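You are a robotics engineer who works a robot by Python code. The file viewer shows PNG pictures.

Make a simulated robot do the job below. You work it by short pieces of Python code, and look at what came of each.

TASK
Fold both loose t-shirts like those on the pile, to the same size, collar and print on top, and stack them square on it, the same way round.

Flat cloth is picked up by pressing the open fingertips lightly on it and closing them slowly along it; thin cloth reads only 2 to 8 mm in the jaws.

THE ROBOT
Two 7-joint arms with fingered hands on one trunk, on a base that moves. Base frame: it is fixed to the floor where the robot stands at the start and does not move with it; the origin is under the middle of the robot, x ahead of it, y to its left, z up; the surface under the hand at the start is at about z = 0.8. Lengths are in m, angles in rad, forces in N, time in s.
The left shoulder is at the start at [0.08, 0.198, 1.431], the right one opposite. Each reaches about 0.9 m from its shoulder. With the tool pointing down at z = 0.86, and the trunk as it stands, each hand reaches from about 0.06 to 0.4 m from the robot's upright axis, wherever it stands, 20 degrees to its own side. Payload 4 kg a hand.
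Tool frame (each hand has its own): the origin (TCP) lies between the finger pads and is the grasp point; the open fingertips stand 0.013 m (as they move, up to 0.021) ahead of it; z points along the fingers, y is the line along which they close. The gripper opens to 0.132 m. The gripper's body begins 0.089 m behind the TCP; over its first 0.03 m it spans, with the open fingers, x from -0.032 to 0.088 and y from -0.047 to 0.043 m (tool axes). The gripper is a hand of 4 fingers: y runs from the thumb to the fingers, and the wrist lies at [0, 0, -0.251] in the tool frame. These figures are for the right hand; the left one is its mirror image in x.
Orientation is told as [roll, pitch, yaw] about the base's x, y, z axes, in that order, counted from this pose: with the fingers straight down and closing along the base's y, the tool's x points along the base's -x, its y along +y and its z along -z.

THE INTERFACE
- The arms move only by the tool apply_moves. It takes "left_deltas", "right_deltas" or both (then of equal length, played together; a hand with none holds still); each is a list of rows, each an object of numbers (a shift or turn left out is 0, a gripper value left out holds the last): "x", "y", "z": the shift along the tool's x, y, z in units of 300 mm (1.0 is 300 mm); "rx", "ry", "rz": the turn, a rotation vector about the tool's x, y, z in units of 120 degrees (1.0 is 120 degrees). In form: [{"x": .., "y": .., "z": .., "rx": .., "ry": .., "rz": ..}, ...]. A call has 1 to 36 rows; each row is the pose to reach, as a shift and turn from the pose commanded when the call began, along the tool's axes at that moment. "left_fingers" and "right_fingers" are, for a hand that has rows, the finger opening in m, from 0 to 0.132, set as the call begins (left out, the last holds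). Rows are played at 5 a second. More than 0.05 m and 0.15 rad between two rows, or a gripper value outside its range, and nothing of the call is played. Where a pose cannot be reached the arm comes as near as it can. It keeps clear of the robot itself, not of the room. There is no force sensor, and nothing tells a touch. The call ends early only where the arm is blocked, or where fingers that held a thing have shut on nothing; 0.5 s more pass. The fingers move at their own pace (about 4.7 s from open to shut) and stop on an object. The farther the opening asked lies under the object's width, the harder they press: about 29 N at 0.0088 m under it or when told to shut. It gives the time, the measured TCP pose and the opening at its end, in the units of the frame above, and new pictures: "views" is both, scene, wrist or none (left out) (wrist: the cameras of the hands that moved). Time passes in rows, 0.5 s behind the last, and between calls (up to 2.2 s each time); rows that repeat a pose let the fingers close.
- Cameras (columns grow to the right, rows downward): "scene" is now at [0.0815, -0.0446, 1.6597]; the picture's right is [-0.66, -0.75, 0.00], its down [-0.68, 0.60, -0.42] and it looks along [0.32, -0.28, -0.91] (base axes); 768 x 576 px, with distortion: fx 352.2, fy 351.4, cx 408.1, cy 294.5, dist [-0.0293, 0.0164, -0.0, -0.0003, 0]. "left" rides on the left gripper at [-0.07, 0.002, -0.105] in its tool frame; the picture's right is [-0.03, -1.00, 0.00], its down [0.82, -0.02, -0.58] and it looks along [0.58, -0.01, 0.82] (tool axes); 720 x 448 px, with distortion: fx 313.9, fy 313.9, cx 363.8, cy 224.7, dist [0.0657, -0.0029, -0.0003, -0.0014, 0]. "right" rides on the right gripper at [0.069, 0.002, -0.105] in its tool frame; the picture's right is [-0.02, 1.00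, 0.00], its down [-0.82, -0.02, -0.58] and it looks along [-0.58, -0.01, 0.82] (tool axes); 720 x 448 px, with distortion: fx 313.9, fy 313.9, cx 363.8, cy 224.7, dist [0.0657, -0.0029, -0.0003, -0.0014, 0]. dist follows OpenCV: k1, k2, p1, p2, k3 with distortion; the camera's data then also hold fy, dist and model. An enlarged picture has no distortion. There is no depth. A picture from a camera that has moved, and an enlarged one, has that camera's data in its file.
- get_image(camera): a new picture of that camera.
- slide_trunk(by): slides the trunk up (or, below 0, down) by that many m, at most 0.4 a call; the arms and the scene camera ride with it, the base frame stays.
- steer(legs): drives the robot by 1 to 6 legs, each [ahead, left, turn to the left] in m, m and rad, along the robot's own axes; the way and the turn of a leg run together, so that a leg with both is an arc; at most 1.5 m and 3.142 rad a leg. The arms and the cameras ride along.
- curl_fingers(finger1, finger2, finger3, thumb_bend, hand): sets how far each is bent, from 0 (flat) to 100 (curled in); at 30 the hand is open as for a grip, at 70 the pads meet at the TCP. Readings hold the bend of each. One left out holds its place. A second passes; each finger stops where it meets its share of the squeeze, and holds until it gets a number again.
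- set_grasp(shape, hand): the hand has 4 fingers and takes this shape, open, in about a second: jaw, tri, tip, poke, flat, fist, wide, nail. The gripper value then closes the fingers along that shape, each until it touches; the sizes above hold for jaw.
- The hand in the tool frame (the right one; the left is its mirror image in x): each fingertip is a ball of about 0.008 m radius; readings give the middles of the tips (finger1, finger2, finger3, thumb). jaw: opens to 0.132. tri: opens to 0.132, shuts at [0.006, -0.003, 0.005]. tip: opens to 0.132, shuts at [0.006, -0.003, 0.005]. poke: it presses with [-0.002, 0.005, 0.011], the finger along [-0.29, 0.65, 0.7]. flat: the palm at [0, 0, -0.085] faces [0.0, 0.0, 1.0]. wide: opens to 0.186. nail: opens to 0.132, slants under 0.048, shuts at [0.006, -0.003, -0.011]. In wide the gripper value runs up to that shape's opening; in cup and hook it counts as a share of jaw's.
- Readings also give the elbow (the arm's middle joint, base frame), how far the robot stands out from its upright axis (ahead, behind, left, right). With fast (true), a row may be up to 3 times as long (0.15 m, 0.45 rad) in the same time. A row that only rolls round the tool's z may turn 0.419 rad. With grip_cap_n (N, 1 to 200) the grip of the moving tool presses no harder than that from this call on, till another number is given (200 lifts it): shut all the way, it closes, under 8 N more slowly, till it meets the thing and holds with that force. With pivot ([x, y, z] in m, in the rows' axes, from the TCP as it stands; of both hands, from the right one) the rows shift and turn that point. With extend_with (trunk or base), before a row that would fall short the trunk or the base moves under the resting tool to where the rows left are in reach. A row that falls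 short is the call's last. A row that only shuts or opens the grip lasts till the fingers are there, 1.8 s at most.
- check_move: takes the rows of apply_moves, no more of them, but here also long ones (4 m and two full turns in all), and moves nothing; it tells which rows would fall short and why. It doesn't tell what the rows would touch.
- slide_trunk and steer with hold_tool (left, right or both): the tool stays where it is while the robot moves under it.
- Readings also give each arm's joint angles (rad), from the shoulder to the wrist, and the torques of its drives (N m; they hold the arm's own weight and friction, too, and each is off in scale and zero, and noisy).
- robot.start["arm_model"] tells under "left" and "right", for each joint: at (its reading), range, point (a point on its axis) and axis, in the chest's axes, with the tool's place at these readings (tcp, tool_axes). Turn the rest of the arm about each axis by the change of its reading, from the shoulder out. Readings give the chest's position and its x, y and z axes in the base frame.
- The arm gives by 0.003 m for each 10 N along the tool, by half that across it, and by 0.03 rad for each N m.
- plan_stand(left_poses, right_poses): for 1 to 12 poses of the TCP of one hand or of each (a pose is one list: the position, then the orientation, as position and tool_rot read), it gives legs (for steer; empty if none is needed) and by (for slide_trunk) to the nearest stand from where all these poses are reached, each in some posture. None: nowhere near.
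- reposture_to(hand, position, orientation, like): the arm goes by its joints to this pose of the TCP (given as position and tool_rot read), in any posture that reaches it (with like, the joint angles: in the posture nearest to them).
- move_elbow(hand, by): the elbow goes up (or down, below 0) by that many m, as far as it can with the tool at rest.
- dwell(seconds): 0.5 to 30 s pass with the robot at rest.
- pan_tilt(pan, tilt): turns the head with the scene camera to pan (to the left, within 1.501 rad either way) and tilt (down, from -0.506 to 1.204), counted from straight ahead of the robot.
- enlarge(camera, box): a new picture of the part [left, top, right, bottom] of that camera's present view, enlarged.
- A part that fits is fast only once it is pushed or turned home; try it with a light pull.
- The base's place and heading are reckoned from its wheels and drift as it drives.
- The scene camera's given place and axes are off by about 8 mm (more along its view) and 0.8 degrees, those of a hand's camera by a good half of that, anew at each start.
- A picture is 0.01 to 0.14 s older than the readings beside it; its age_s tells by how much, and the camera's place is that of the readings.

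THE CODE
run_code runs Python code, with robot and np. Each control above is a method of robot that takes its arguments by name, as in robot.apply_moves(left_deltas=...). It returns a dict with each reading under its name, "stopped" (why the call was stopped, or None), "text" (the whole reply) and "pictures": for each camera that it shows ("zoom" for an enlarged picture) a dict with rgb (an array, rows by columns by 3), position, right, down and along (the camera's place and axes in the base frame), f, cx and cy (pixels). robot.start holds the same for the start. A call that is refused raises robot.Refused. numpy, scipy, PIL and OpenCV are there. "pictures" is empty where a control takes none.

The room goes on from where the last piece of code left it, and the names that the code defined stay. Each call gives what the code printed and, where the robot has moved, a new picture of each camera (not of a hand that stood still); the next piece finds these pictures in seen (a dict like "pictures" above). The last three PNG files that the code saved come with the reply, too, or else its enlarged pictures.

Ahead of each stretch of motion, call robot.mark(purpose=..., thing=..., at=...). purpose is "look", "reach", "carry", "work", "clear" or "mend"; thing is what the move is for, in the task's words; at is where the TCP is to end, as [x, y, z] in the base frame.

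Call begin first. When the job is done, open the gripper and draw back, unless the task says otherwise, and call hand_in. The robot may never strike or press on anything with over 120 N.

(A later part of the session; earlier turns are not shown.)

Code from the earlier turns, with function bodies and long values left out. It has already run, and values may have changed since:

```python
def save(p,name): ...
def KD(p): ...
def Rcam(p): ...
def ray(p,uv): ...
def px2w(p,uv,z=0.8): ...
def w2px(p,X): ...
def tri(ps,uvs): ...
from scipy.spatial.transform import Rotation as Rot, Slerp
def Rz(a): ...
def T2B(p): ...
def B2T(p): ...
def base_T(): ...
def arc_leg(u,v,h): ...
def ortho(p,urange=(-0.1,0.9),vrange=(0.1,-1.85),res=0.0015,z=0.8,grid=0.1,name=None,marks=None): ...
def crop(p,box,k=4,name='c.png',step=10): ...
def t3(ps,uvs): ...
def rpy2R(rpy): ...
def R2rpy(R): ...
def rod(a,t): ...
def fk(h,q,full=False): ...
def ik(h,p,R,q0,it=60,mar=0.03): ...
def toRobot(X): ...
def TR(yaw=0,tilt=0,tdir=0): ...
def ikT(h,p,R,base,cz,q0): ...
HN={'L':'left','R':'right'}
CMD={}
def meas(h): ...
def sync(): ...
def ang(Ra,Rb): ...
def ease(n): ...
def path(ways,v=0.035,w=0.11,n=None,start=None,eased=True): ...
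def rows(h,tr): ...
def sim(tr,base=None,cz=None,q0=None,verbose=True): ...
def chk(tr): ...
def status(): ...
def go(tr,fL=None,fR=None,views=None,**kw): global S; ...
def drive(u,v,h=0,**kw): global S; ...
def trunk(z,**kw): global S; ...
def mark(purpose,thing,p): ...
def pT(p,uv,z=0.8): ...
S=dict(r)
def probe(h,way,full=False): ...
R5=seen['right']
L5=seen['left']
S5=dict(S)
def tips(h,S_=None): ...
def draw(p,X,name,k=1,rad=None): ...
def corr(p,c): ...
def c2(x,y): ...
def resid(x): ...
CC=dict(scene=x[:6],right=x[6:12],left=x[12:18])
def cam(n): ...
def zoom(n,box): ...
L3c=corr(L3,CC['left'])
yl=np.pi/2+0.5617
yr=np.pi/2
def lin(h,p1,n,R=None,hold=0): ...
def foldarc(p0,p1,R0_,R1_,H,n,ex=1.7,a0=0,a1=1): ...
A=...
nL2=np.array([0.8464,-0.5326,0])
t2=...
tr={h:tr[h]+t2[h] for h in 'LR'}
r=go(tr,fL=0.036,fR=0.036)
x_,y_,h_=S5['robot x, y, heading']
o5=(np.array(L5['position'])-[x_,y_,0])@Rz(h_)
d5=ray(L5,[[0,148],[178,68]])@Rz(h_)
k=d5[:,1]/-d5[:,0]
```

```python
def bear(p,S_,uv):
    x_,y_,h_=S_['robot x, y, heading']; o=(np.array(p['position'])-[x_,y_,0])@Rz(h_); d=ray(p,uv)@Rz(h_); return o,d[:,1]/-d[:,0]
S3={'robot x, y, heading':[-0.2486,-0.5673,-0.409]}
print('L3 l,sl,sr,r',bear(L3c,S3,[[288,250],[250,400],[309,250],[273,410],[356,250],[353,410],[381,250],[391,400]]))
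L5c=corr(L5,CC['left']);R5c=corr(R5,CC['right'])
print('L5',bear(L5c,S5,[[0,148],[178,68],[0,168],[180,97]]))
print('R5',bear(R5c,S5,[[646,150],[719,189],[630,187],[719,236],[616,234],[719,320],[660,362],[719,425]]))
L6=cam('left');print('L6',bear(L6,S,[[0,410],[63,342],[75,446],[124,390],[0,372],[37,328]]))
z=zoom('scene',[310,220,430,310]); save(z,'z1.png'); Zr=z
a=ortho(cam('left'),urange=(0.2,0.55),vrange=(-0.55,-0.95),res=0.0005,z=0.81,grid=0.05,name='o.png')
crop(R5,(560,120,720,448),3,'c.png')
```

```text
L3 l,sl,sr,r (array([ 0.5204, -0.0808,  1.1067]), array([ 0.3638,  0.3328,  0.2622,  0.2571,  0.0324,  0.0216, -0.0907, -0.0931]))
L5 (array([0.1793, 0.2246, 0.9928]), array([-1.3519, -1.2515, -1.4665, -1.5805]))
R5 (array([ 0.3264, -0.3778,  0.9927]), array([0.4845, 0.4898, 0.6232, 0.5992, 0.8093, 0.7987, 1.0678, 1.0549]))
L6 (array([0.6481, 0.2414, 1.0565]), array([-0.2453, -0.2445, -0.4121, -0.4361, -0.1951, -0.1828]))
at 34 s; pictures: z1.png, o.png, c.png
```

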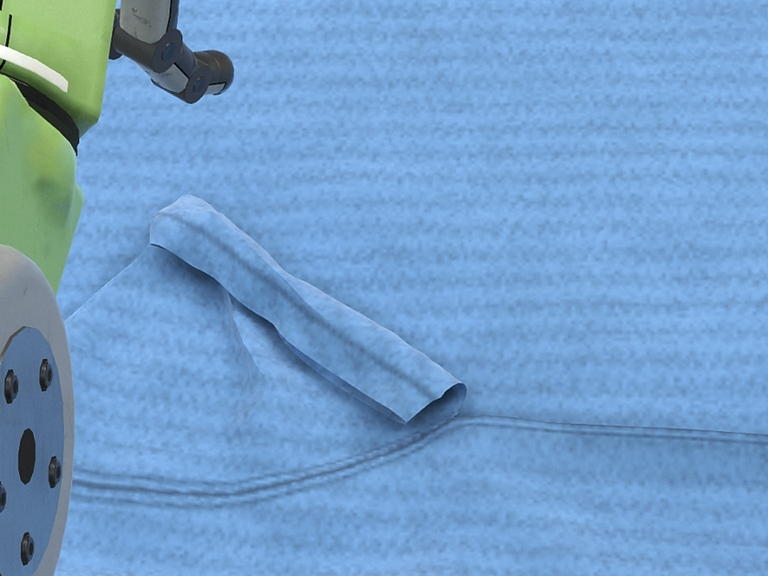

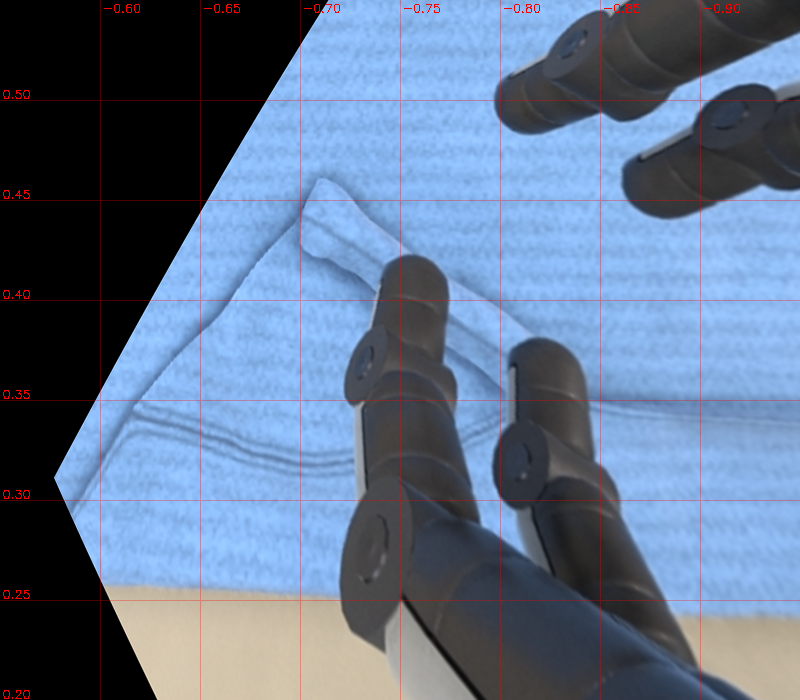

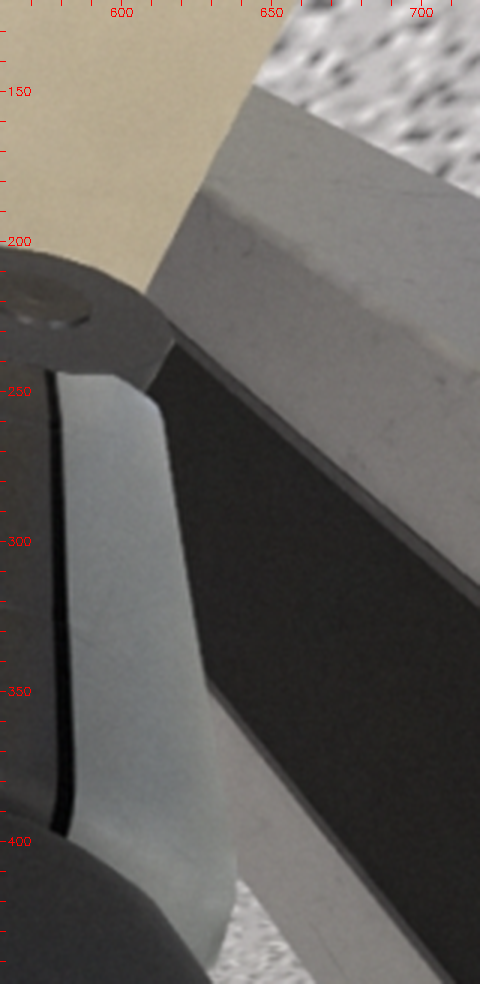

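```python
d=np.array([0.8,-0.6,0]); p0=np.array([0.352,-0.730,0.8215]); yb=np.pi/2-0.62
t1=path({'L':[(p0-0.012*d+[0,0,0.035],TR(yb)),(p0,TR(yb))]},v=0.03)
t2=path({'L':[(p0+0.10*d,TR(yb)),(p0+0.135*d+[0,0,0.02],TR(yb)),([0.49,-0.78,0.99],TR(1.01))]},start={'L':t1['L'][-1]},v=0.022)
tr={'L':t1['L']+t2['L']}
n=len(tr['L']); tr['R']=[CMD['R']]*(n-6)+path({'R':[([0.42,-1.209,0.99],TR(yr))]},n=6)['R']
chk(tr)
mark('work','blue t-shirt, smooth the cuff',p0+0.10*d)
r=go(tr); status()
z=zoom('scene',[310,220,430,310]); save(z,'z1.png')
```

```text
every row is in reach
left fingertips at the last pose, as now bent (base frame): [[0.596, -0.48, 0.985], [0.567, -0.501, 0.985], [0.597, -0.544, 0.985], [0.627, -0.523, 0.985]]
right fingertips at the last pose, as now bent (base frame): [[0.335, -0.888, 0.985], [0.349, -0.855, 0.985], [0.397, -0.875, 0.985], [0.384, -0.908, 0.985]]
t 39.2 base [-0.148 -0.91  -0.021] chest 1.4237 stopped None
L [ 0.4904 -0.779   0.9898] err [ 0.4  1.  -0.2] 0.004 w 0.0358 tipz [0.0049, 0.005, 0.0049, 0.0043] q [-0.105, 0.534, 0.524, 0.681, 2.391, 2.159, -1.194]
R [ 0.4204 -1.2091  0.9895] err [ 0.4 -0.1 -0.5] 0.005 w 0.0374 tipz [0.0047, 0.0049, 0.005, 0.0048] q [0.19, 0.175, 0.883, 0.749, 2.325, 2.262, -1.018]
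at 39 s; pictures: scene, right, left, z1.png
```

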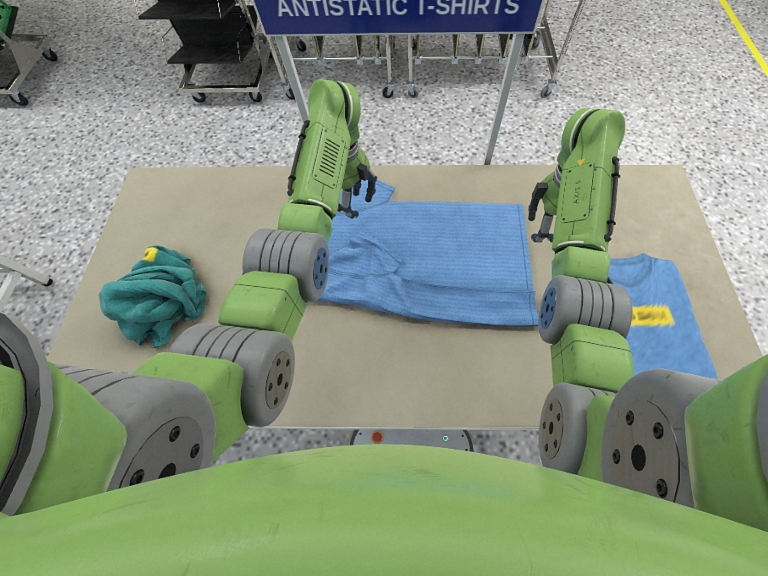

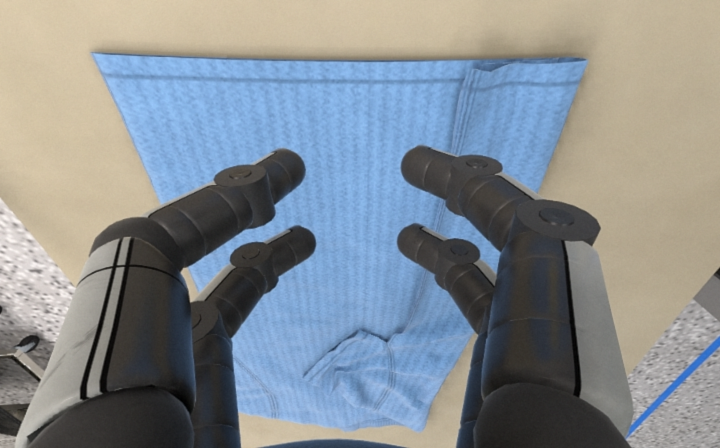

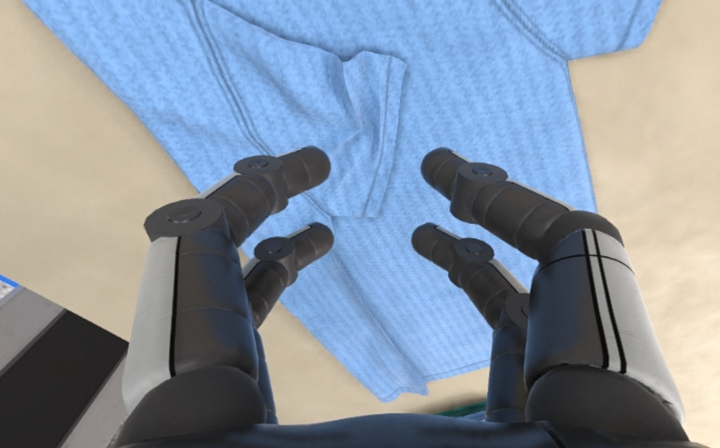

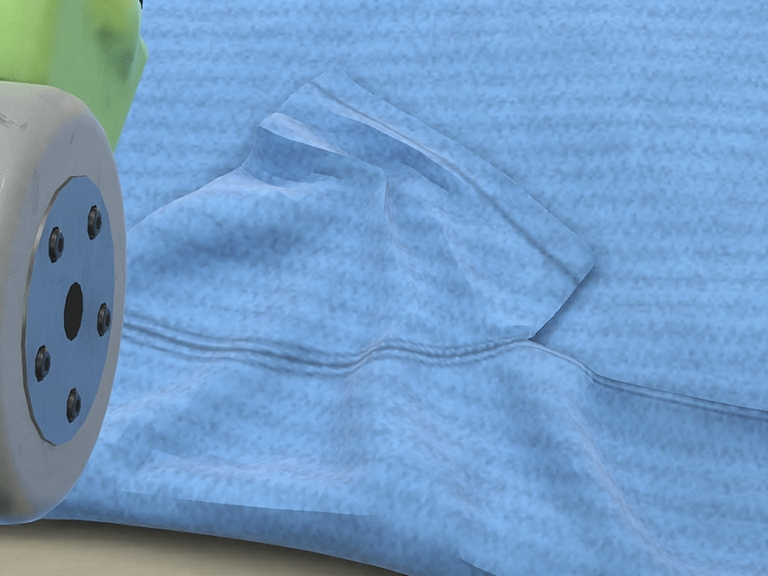

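```python
a=ortho(cam('scene'),urange=(0.1,0.8),vrange=(-0.45,-1.3),res=0.001,z=0.805,grid=0.05,name='o.png')
b=ortho(cam('left'),urange=(0.1,0.8),vrange=(-0.45,-1.3),res=0.001,z=0.805,grid=0.05,name='o2.png')
c=ortho(cam('right'),urange=(0.1,0.8),vrange=(-0.45,-1.3),res=0.001,z=0.805,grid=0.05,name='o3.png')
```

```text
at 39 s; pictures: o.png, o2.png, o3.png
```

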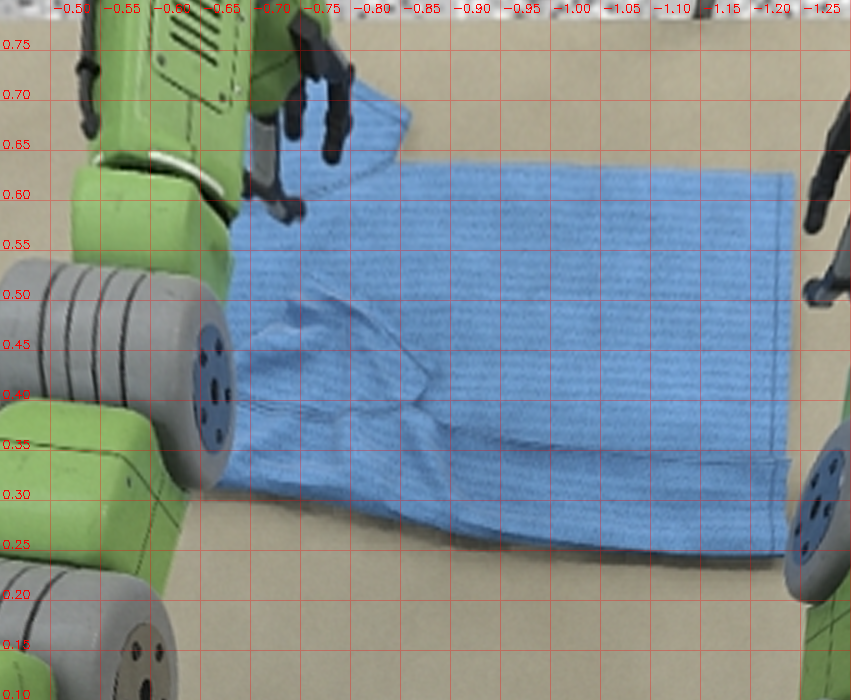

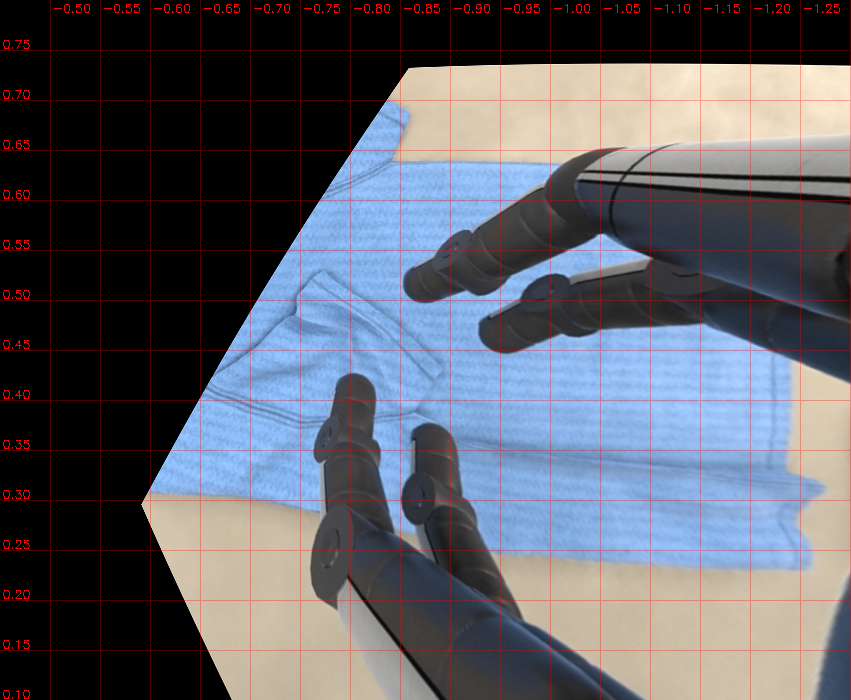

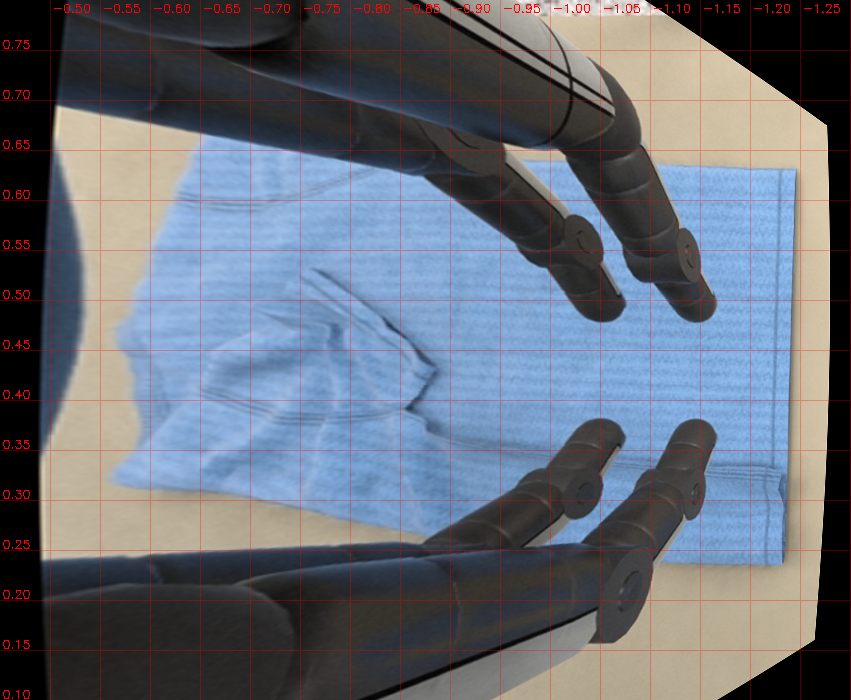

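```python
ZS=zoom('scene',[320,215,420,290]); ZL=zoom('left',[230,20,450,230]); ZR=zoom('right',[280,310,440,430])
save(ZS,'z1.png');save(ZL,'z2.png');save(ZR,'z3.png')
```

```text
at 39 s; pictures: z1.png, z2.png, z3.png
```

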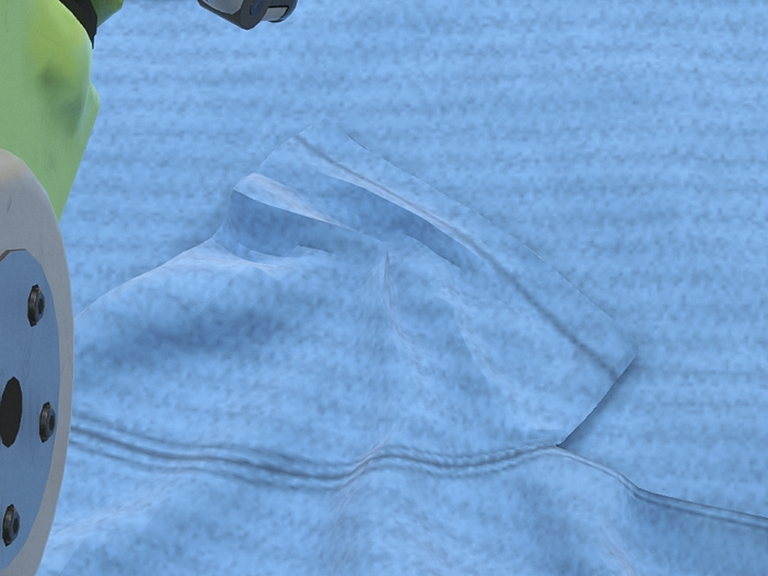

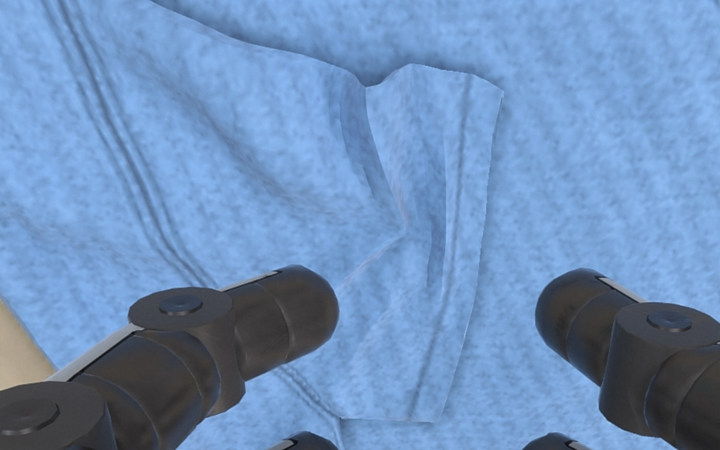

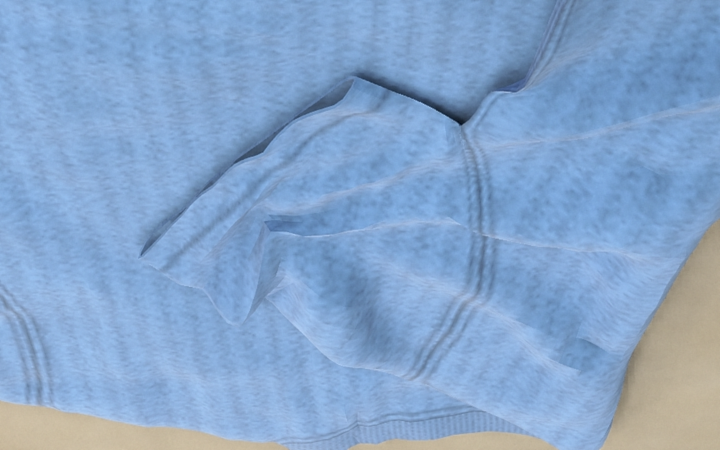

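```python
for nm,uv in dict(tip=[[325,117],[504,92],[139,257]],lo=[[637,352],[436,421],[355,76]],pit=[[560,445],[340,419],[461,125]],ridgeEdge=[[250,174],[411,64],[236,324]],ridgeTop=[[388,250],[405,232],[268,228]],valley=[[212,238],[366,87],[266,298]]).items():
    print(nm,t3([ZS,ZL,ZR],uv))
print('shoulder seam',pT(ZR,[[410,378],[590,447]],0.81),'body far shoulder',pT(ZR,[[45,405]],0.803))
Rr=cam('right');print('hem',pT(Rr,[[93,53],[587,59],[466,60]],0.805))
ortho(Rr,urange=(0.25,0.7),vrange=(-0.5,-0.95),res=0.0006,z=0.805,grid=0.05,name='o3.png');
```

```text
tip (array([ 0.5295, -0.7723,  0.8116]), [[0.8, -2.0], [-1.4, -0.7], [0.8, -0.8]])
lo (array([ 0.4316, -0.8896,  0.8077]), [[0.2, -3.0], [-0.7, -0.5], [2.0, -1.3]])
pit (array([ 0.3919, -0.8624,  0.8106]), [[-1.1, -1.5], [-0.5, 0.5], [0.4, -1.5]])
ridgeEdge (array([ 0.497 , -0.7457,  0.8246]), [[-6.8, -4.4], [-21.4, 16.1], [-18.2, -6.6]])
ridgeTop (array([ 0.4708, -0.7981,  0.8137]), [[-1.5, -3.1], [0.4, 0.3], [2.5, -2.0]])
valley (array([ 0.4805, -0.7384,  0.8107]), [[14.1, -9.1], [-23.2, -5.7], [-6.5, -3.8]])
shoulder seam [[ 0.4138 -0.6581  0.81  ]
 [ 0.3209 -0.5823  0.81  ]] body far shoulder [[ 0.6006 -0.6185  0.803 ]]
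hem [[ 0.6299 -1.2452  0.805 ]
 [ 0.236  -1.2326  0.805 ]
 [ 0.3321 -1.2368  0.805 ]]
at 39 s; pictures: o3.png
```

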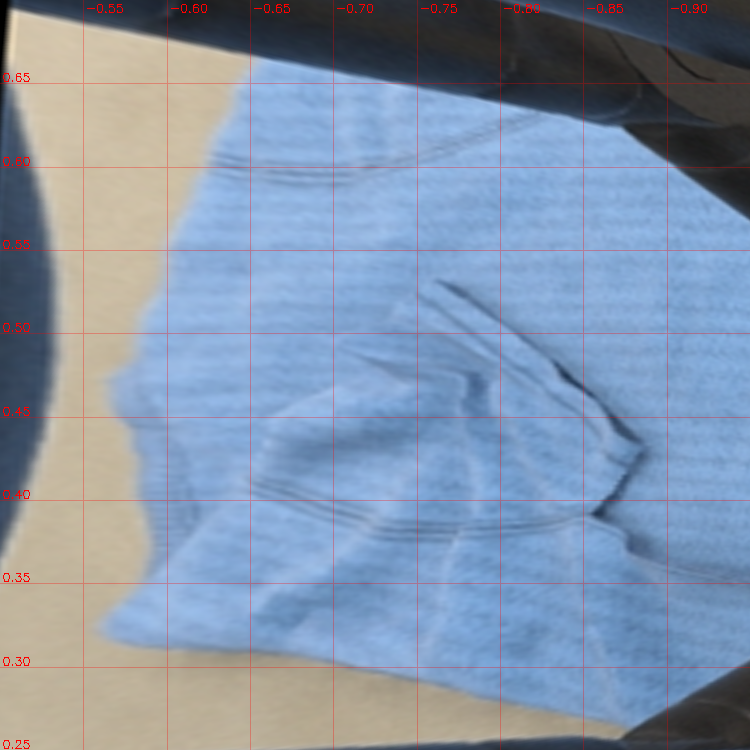

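```python
g=np.array([0.493,-0.771,0.8215]); yb=1.08
tr=path({'L':[(g+[0,0,0.04],TR(yb)),(g,TR(yb))]},v=0.025)
chk(tr)
mark('mend','blue t-shirt, near sleeve',g)
r=go(tr,fL=0.05,views='wrist'); status(); save(r['pictures']['left'],'a.png')
r=go({'L':lin('L',g+[0,0,0.0005],9)},fL=0.0); status(); print(S['left_fingertips'])
```

```text
left hand would fall short: row 6, 7 (row 6: the arm is stretched; short by 0.012 m and 0.0 rad; the last pose is in reach with the trunk moved by -0.15 m; with extend_with the robot looks for a place from which the rows are in reach)
left fingertips at the last pose, as now bent (base frame): [[0.6, -0.473, 0.817], [0.573, -0.496, 0.817], [0.606, -0.536, 0.817], [0.634, -0.514, 0.817]]
t 41.0 base [-0.148 -0.91  -0.021] chest 1.4264 stopped None
L [ 0.4943 -0.7697  0.8494] err [ 1.3  1.3 27.9] 0.004 w 0.0496 tipz [0.0045, 0.0054, 0.0046, 0.0048] q [-0.089, 0.972, -0.115, 0.332, 2.737, 1.405, -0.78]
R [ 0.4197 -1.2091  0.9899] err [-0.3 -0.1 -0.1] 0.005 w 0.0374 tipz [0.0047, 0.0049, 0.005, 0.0048] q [0.19, 0.173, 0.876, 0.752, 2.33, 2.253, -1.012]
t 45.1 base [-0.148 -0.91  -0.021] chest 1.4264 stopped None
L [ 0.4938 -0.77    0.85  ] err [ 0.8  1.  28. ] 0.004 w 0.0 tipz [0.0052, 0.0033, 0.004, 0.0048] q [-0.089, 0.932, -0.07, 0.351, 2.728, 1.435, -0.792]
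R [ 0.4203 -1.2091  0.9896] err [ 0.3 -0.1 -0.4] 0.005 w 0.0374 tipz [0.0047, 0.0049, 0.005, 0.0048] q [0.19, 0.175, 0.876, 0.75, 2.33, 2.253, -1.012]
[[-0.0178, 0.0069, 0.0052], [0.0178, 0.0064, 0.0033], [0.0177, -0.0059, 0.004], [-0.0183, -0.0066, 0.0048]]
at 45 s; pictures: scene, left, a.png
```

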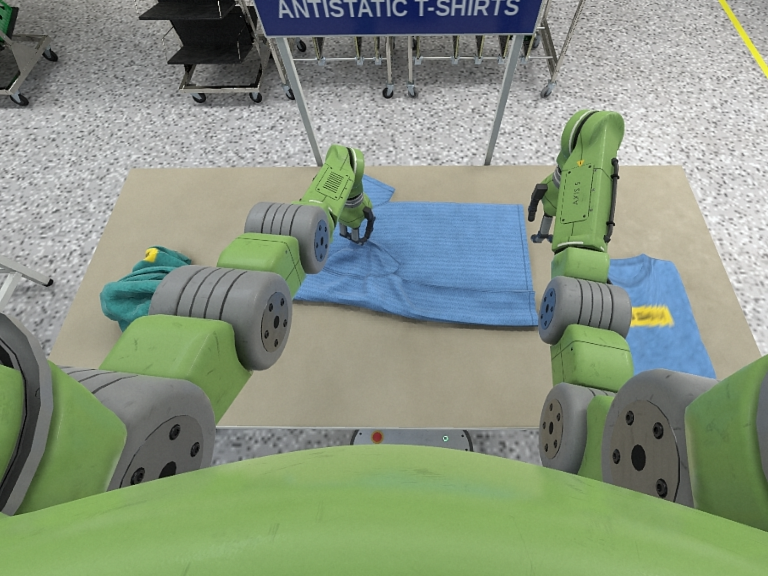

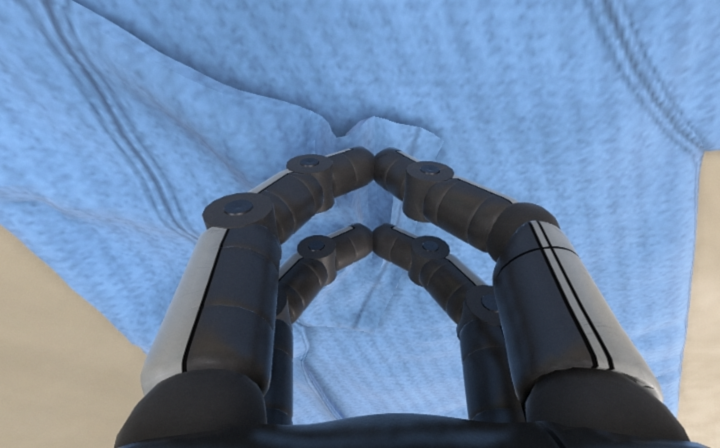

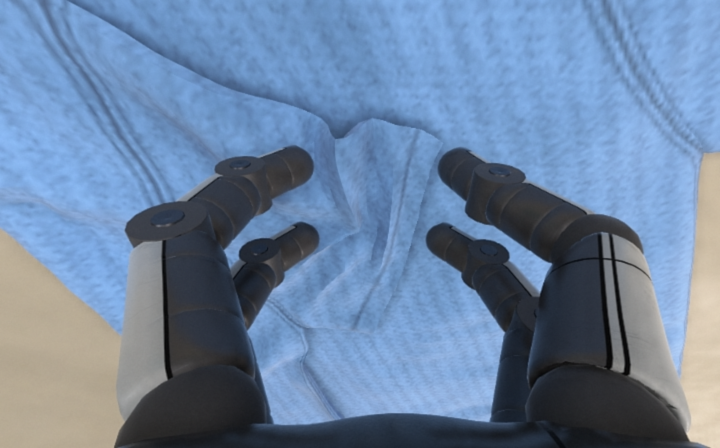

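```python
def chk(tr,quiet=True):
    n=len(next(iter(tr.values()))); idx=np.unique(np.linspace(0,n-1,min(n,36)).round().astype(int))
    r=robot.check_move(**{HN[h]+'_deltas':rows(h,[tr[h][i] for i in idx]) for h in tr})
    ok=r['text'].startswith('every row')
    if not ok or not quiet: print('\n'.join(l for l in r['text'].split('\n') if 'fingertips at' not in l))
    return ok
_go=go
def go(tr,fL=None,fR=None,views=None,force=False,**kw):
    if not force and not chk(tr): raise RuntimeError('not in reach; nothing moved')
    r=_go(tr,fL,fR,views,**kw)
    for h in tr:
        if np.linalg.norm(meas(h)[0]-CMD[h][0])>0.012: status(); sync(); raise RuntimeError('fell short')
    if r['stopped']: raise RuntimeError('stopped')
    return r
mark('mend','blue t-shirt, near sleeve',g)
trunk(1.345,hold_tool='both'); status()
tr={'L':[(CMD['L'][0]+[0,0,0.0],CMD['L'][1])]*2+lin('L',g,8)}
r=go(tr,fL=0.05); status()
```

```text
t 46.9 base [-0.148 -0.91  -0.021] chest 1.3484 stopped None
L [ 0.4933 -0.7695  0.8516] err [0. 0. 0.] 0.000 w 0.0 tipz [0.0052, 0.0049, 0.005, 0.0048] q [-0.089, 0.712, 0.047, 0.869, 2.484, 1.986, -1.038]
R [ 0.4207 -1.209   0.9902] err [0. 0. 0.] 0.000 w 0.0374 tipz [0.0047, 0.0049, 0.005, 0.0048] q [0.19, 0.173, 1.108, 0.653, 2.159, 2.496, -1.183]
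t 50.0 base [-0.148 -0.91  -0.021] chest 1.3486 stopped None
L [ 0.4926 -0.7714  0.8213] err [-0.4 -0.4 -0.2] 0.000 w 0.0508 tipz [0.0065, 0.0044, 0.0048, 0.0049] q [-0.093, 0.756, -0.021, 0.785, 2.559, 1.836, -0.958]
R [ 0.4206 -1.209   0.9898] err [-0.1 -0.  -0.4] 0.002 w 0.0374 tipz [0.0047, 0.0049, 0.005, 0.0048] q [0.19, 0.173, 1.107, 0.653, 2.161, 2.494, -1.182]
at 50 s; pictures: scene, left
```

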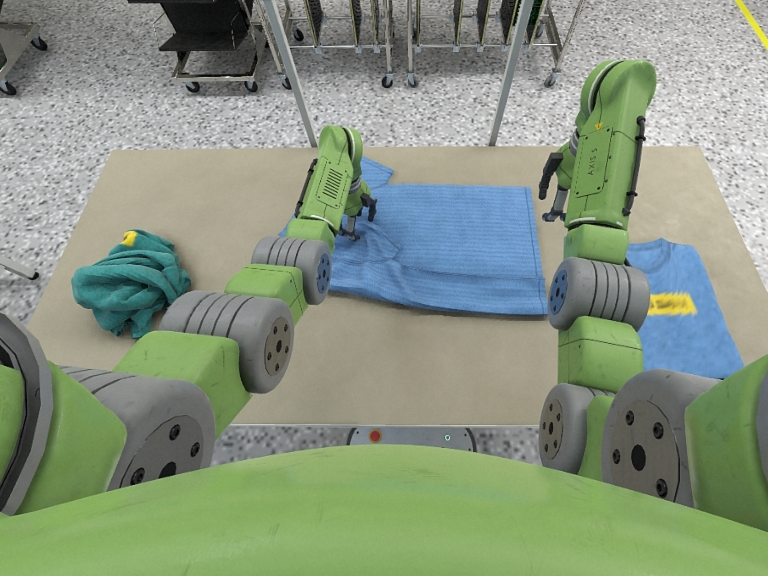

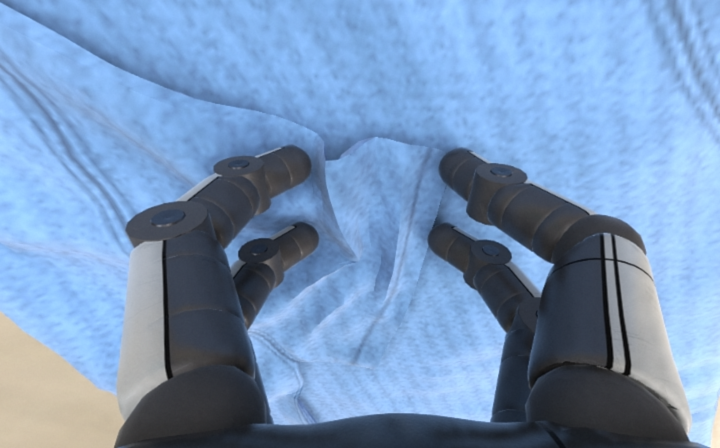

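```python
mark('mend','blue t-shirt, near sleeve',[0.45,-0.765,0.88])
r=go({'L':lin('L',g+[-0.002,-0.004,-0.001],3,hold=6)},fL=0.0); status(); print(S['left_fingertips'])
tr=path({'L':[([0.483,-0.772,0.845],TR(yb)),([0.44,-0.762,0.89],TR(yb+0.1))]},v=0.022)
r=go(tr); status()
```

```text
t 52.4 base [-0.148 -0.91  -0.021] chest 1.3486 stopped None
L [ 0.4907 -0.7752  0.8209] err [-0.3 -0.2  0.4] 0.000 w 0.0 tipz [0.0072, 0.0067, 0.0068, 0.0071] q [-0.099, 0.75, -0.019, 0.791, 2.557, 1.84, -0.953]
R [ 0.4204 -1.209   0.9899] err [-0.3 -0.  -0.3] 0.002 w 0.0374 tipz [0.0047, 0.0049, 0.005, 0.0048] q [0.19, 0.173, 1.105, 0.653, 2.161, 2.494, -1.182]
[[-0.0177, 0.0139, 0.0072], [0.018, 0.0103, 0.0067], [0.018, -0.0069, 0.0068], [-0.0176, -0.0067, 0.0071]]
t 54.0 base [-0.148 -0.91  -0.021] chest 1.3486 stopped None
L [ 0.4392 -0.762   0.89  ] err [-0.8 -0.   0. ] 0.006 w 0.0 tipz [0.0064, 0.0068, 0.0068, 0.0053] q [-0.082, 0.408, 0.279, 1.182, 2.255, 2.375, -1.182]
R [ 0.4203 -1.2089  0.9899] err [-0.4  0.1 -0.3] 0.002 w 0.0374 tipz [0.0047, 0.0049, 0.005, 0.0048] q [0.19, 0.175, 1.103, 0.651, 2.161, 2.492, -1.18]
at 54 s; pictures: scene, left
```

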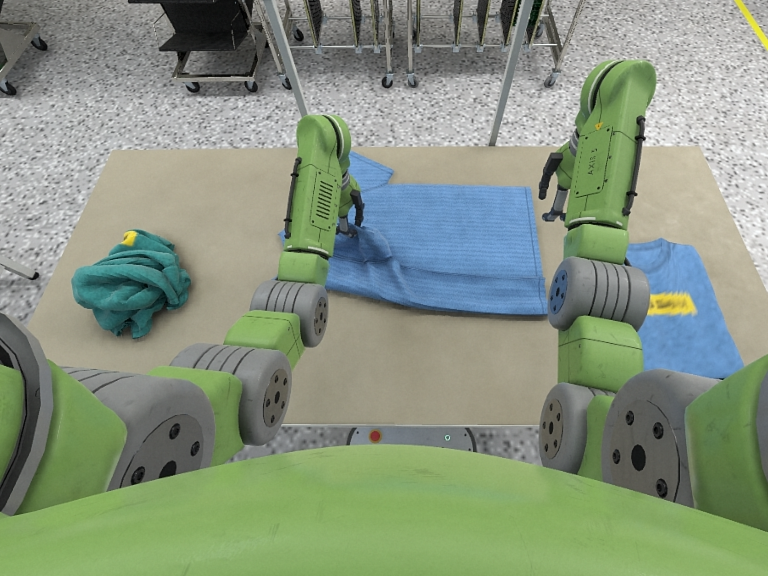

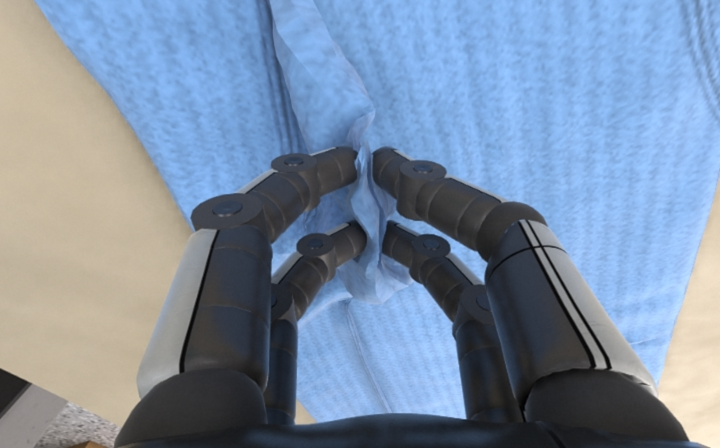

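```python
tr=path({'L':[([0.36,-0.745,0.94],TR(1.35)),([0.25,-0.73,0.965],TR(1.57)),([0.17,-0.725,0.95],TR(1.75)),([0.125,-0.725,0.915],TR(1.9))]},v=0.028)
mark('mend','blue t-shirt, near sleeve',[0.125,-0.725,0.915])
r=go(tr); status()
ortho(cam('scene'),urange=(0.0,0.8),vrange=(-0.45,-1.3),res=0.001,z=0.805,grid=0.05,name='o.png');
ortho(corr(robot.get_image(camera='right')['pictures']['right'],CC['right']),urange=(0.0,0.8),vrange=(-0.45,-1.3),res=0.001,z=0.805,grid=0.05,name='o2.png');
```

```text
t 57.4 base [-0.148 -0.91  -0.021] chest 1.3486 stopped None
L [ 0.1242 -0.7249  0.9148] err [-0.8  0.1 -0.2] 0.003 w 0.0 tipz [0.0064, 0.0068, 0.0069, 0.0059] q [-0.054, -0.815, 0.726, 2.121, 1.946, 2.754, -0.796]
R [ 0.4203 -1.2088  0.99  ] err [-0.4  0.2 -0.2] 0.002 w 0.0374 tipz [0.0047, 0.0049, 0.005, 0.0048] q [0.188, 0.182, 1.096, 0.649, 2.164, 2.489, -1.176]
at 58 s; pictures: scene, left, o.png, o2.png
```

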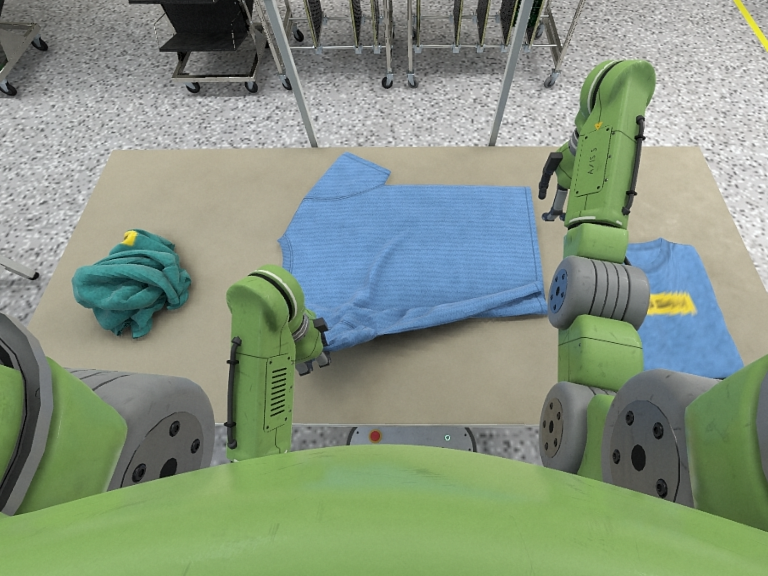

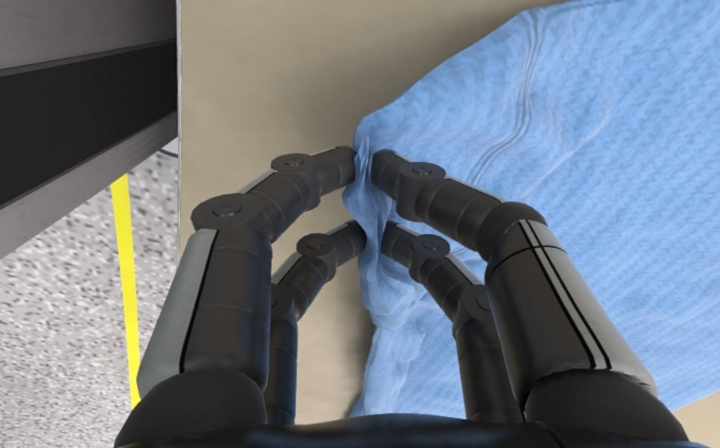

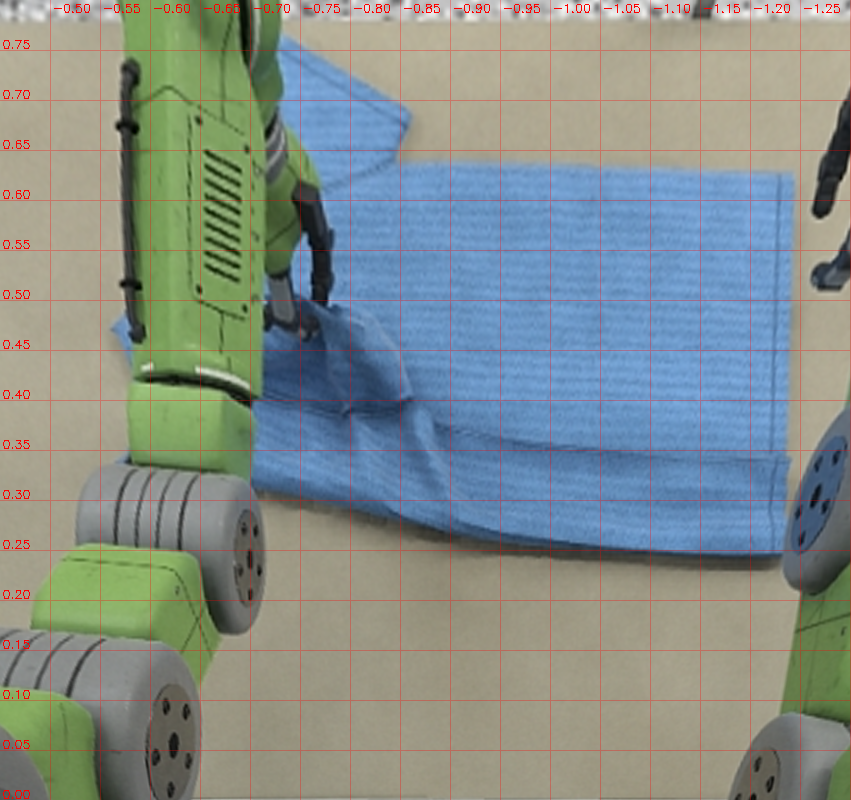

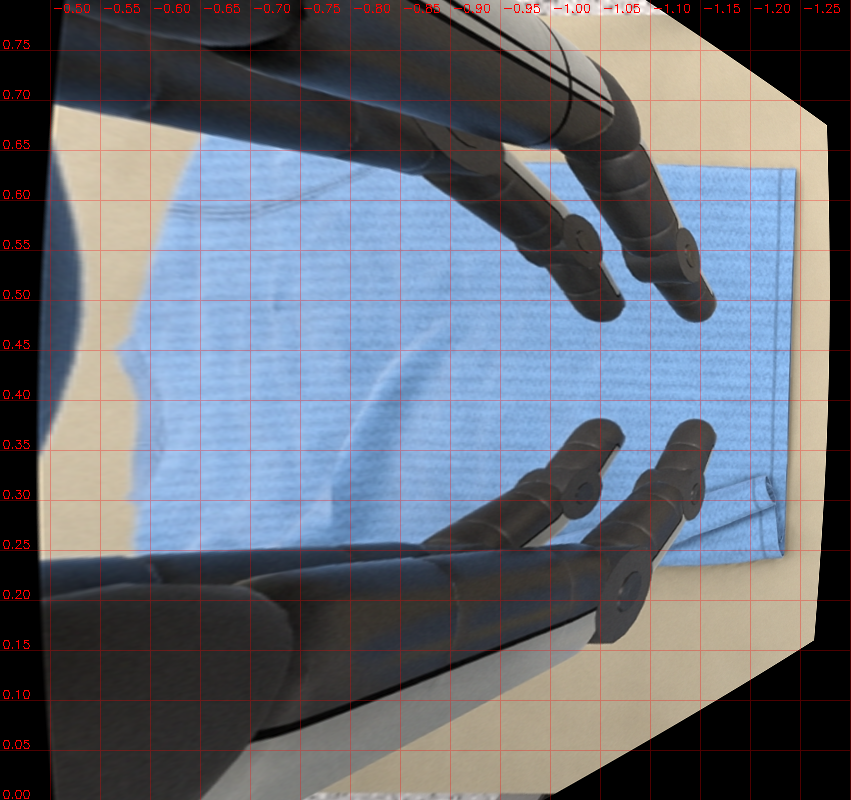

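```python
def now(n): return corr(robot.get_image(camera=n)['pictures'][n],CC[n])
Pn=now('scene')
ortho(Pn,urange=(0.0,0.8),vrange=(-0.45,-1.3),res=0.001,z=0.805,grid=0.05,name='o.png')
ZS=zoom('scene',[450,260,570,350]); ZR=zoom('right',[420,20,620,170]); save(ZS,'z1.png');save(ZR,'z2.png')
```

```text
at 62 s; pictures: o.png, z1.png, z2.png
```

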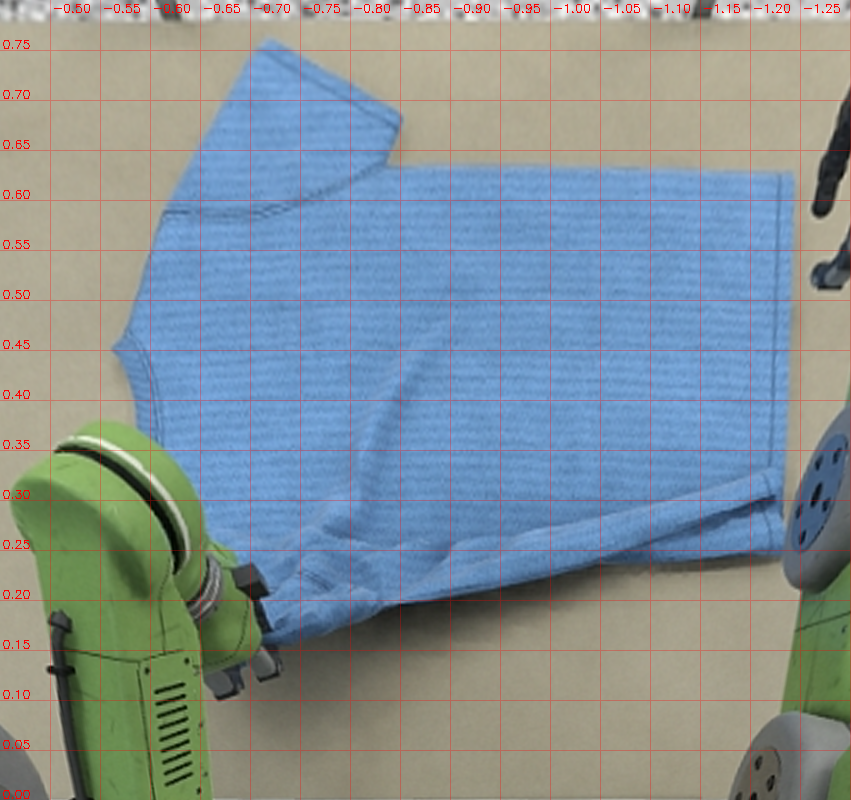

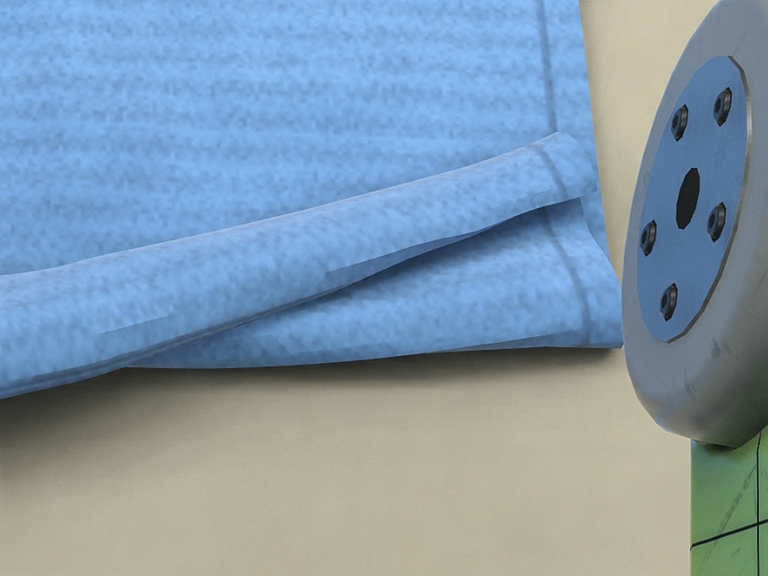

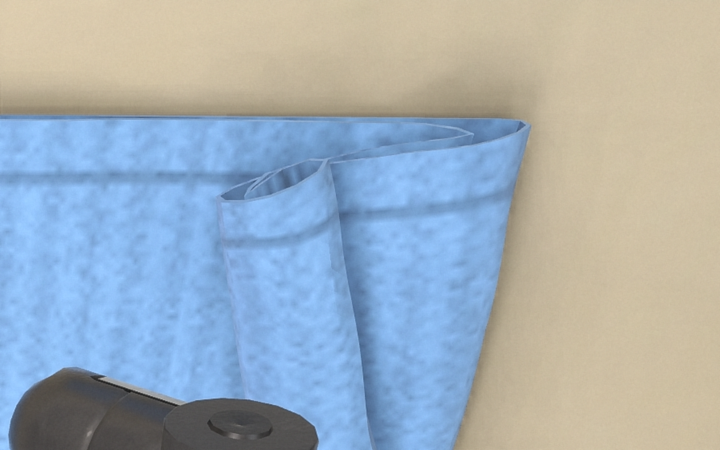

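```python
tr=path({'L':[([0.17,-0.725,0.94],TR(1.75)),([0.245,-0.725,0.952],TR(1.57)),([0.32,-0.727,0.915],TR(1.3)),([0.37,-0.73,0.865],TR(1.1)),([0.39,-0.73,0.828],TR(1.02))]},v=0.025)
mark('mend','blue t-shirt, fold the near sleeve in again',[0.39,-0.73,0.828])
r=go(tr); status()
ortho(now('scene'),urange=(0.1,0.8),vrange=(-0.45,-1.3),res=0.001,z=0.807,grid=0.05,name='o.png');
ortho(now('right'),urange=(0.1,0.8),vrange=(-0.45,-1.3),res=0.001,z=0.807,grid=0.05,name='o2.png');
ortho(now('left'),urange=(0.15,0.55),vrange=(-0.5,-1.0),res=0.001,z=0.807,grid=0.05,name='o3.png');
```

```text
t 65.4 base [-0.148 -0.91  -0.021] chest 1.3486 stopped None
L [ 0.3897 -0.7302  0.8274] err [-0.3 -0.2 -0.6] 0.005 w 0.0 tipz [0.0064, 0.0068, 0.0069, 0.0062] q [-0.024, 0.098, 0.541, 1.089, 2.4, 2.143, -1.246]
R [ 0.4207 -1.2089  0.9897] err [ 0.1  0.1 -0.5] 0.002 w 0.0374 tipz [0.0047, 0.0049, 0.005, 0.0048] q [0.19, 0.175, 1.103, 0.653, 2.161, 2.492, -1.18]
at 66 s; pictures: scene, left, o.png, o2.png, o3.png
```

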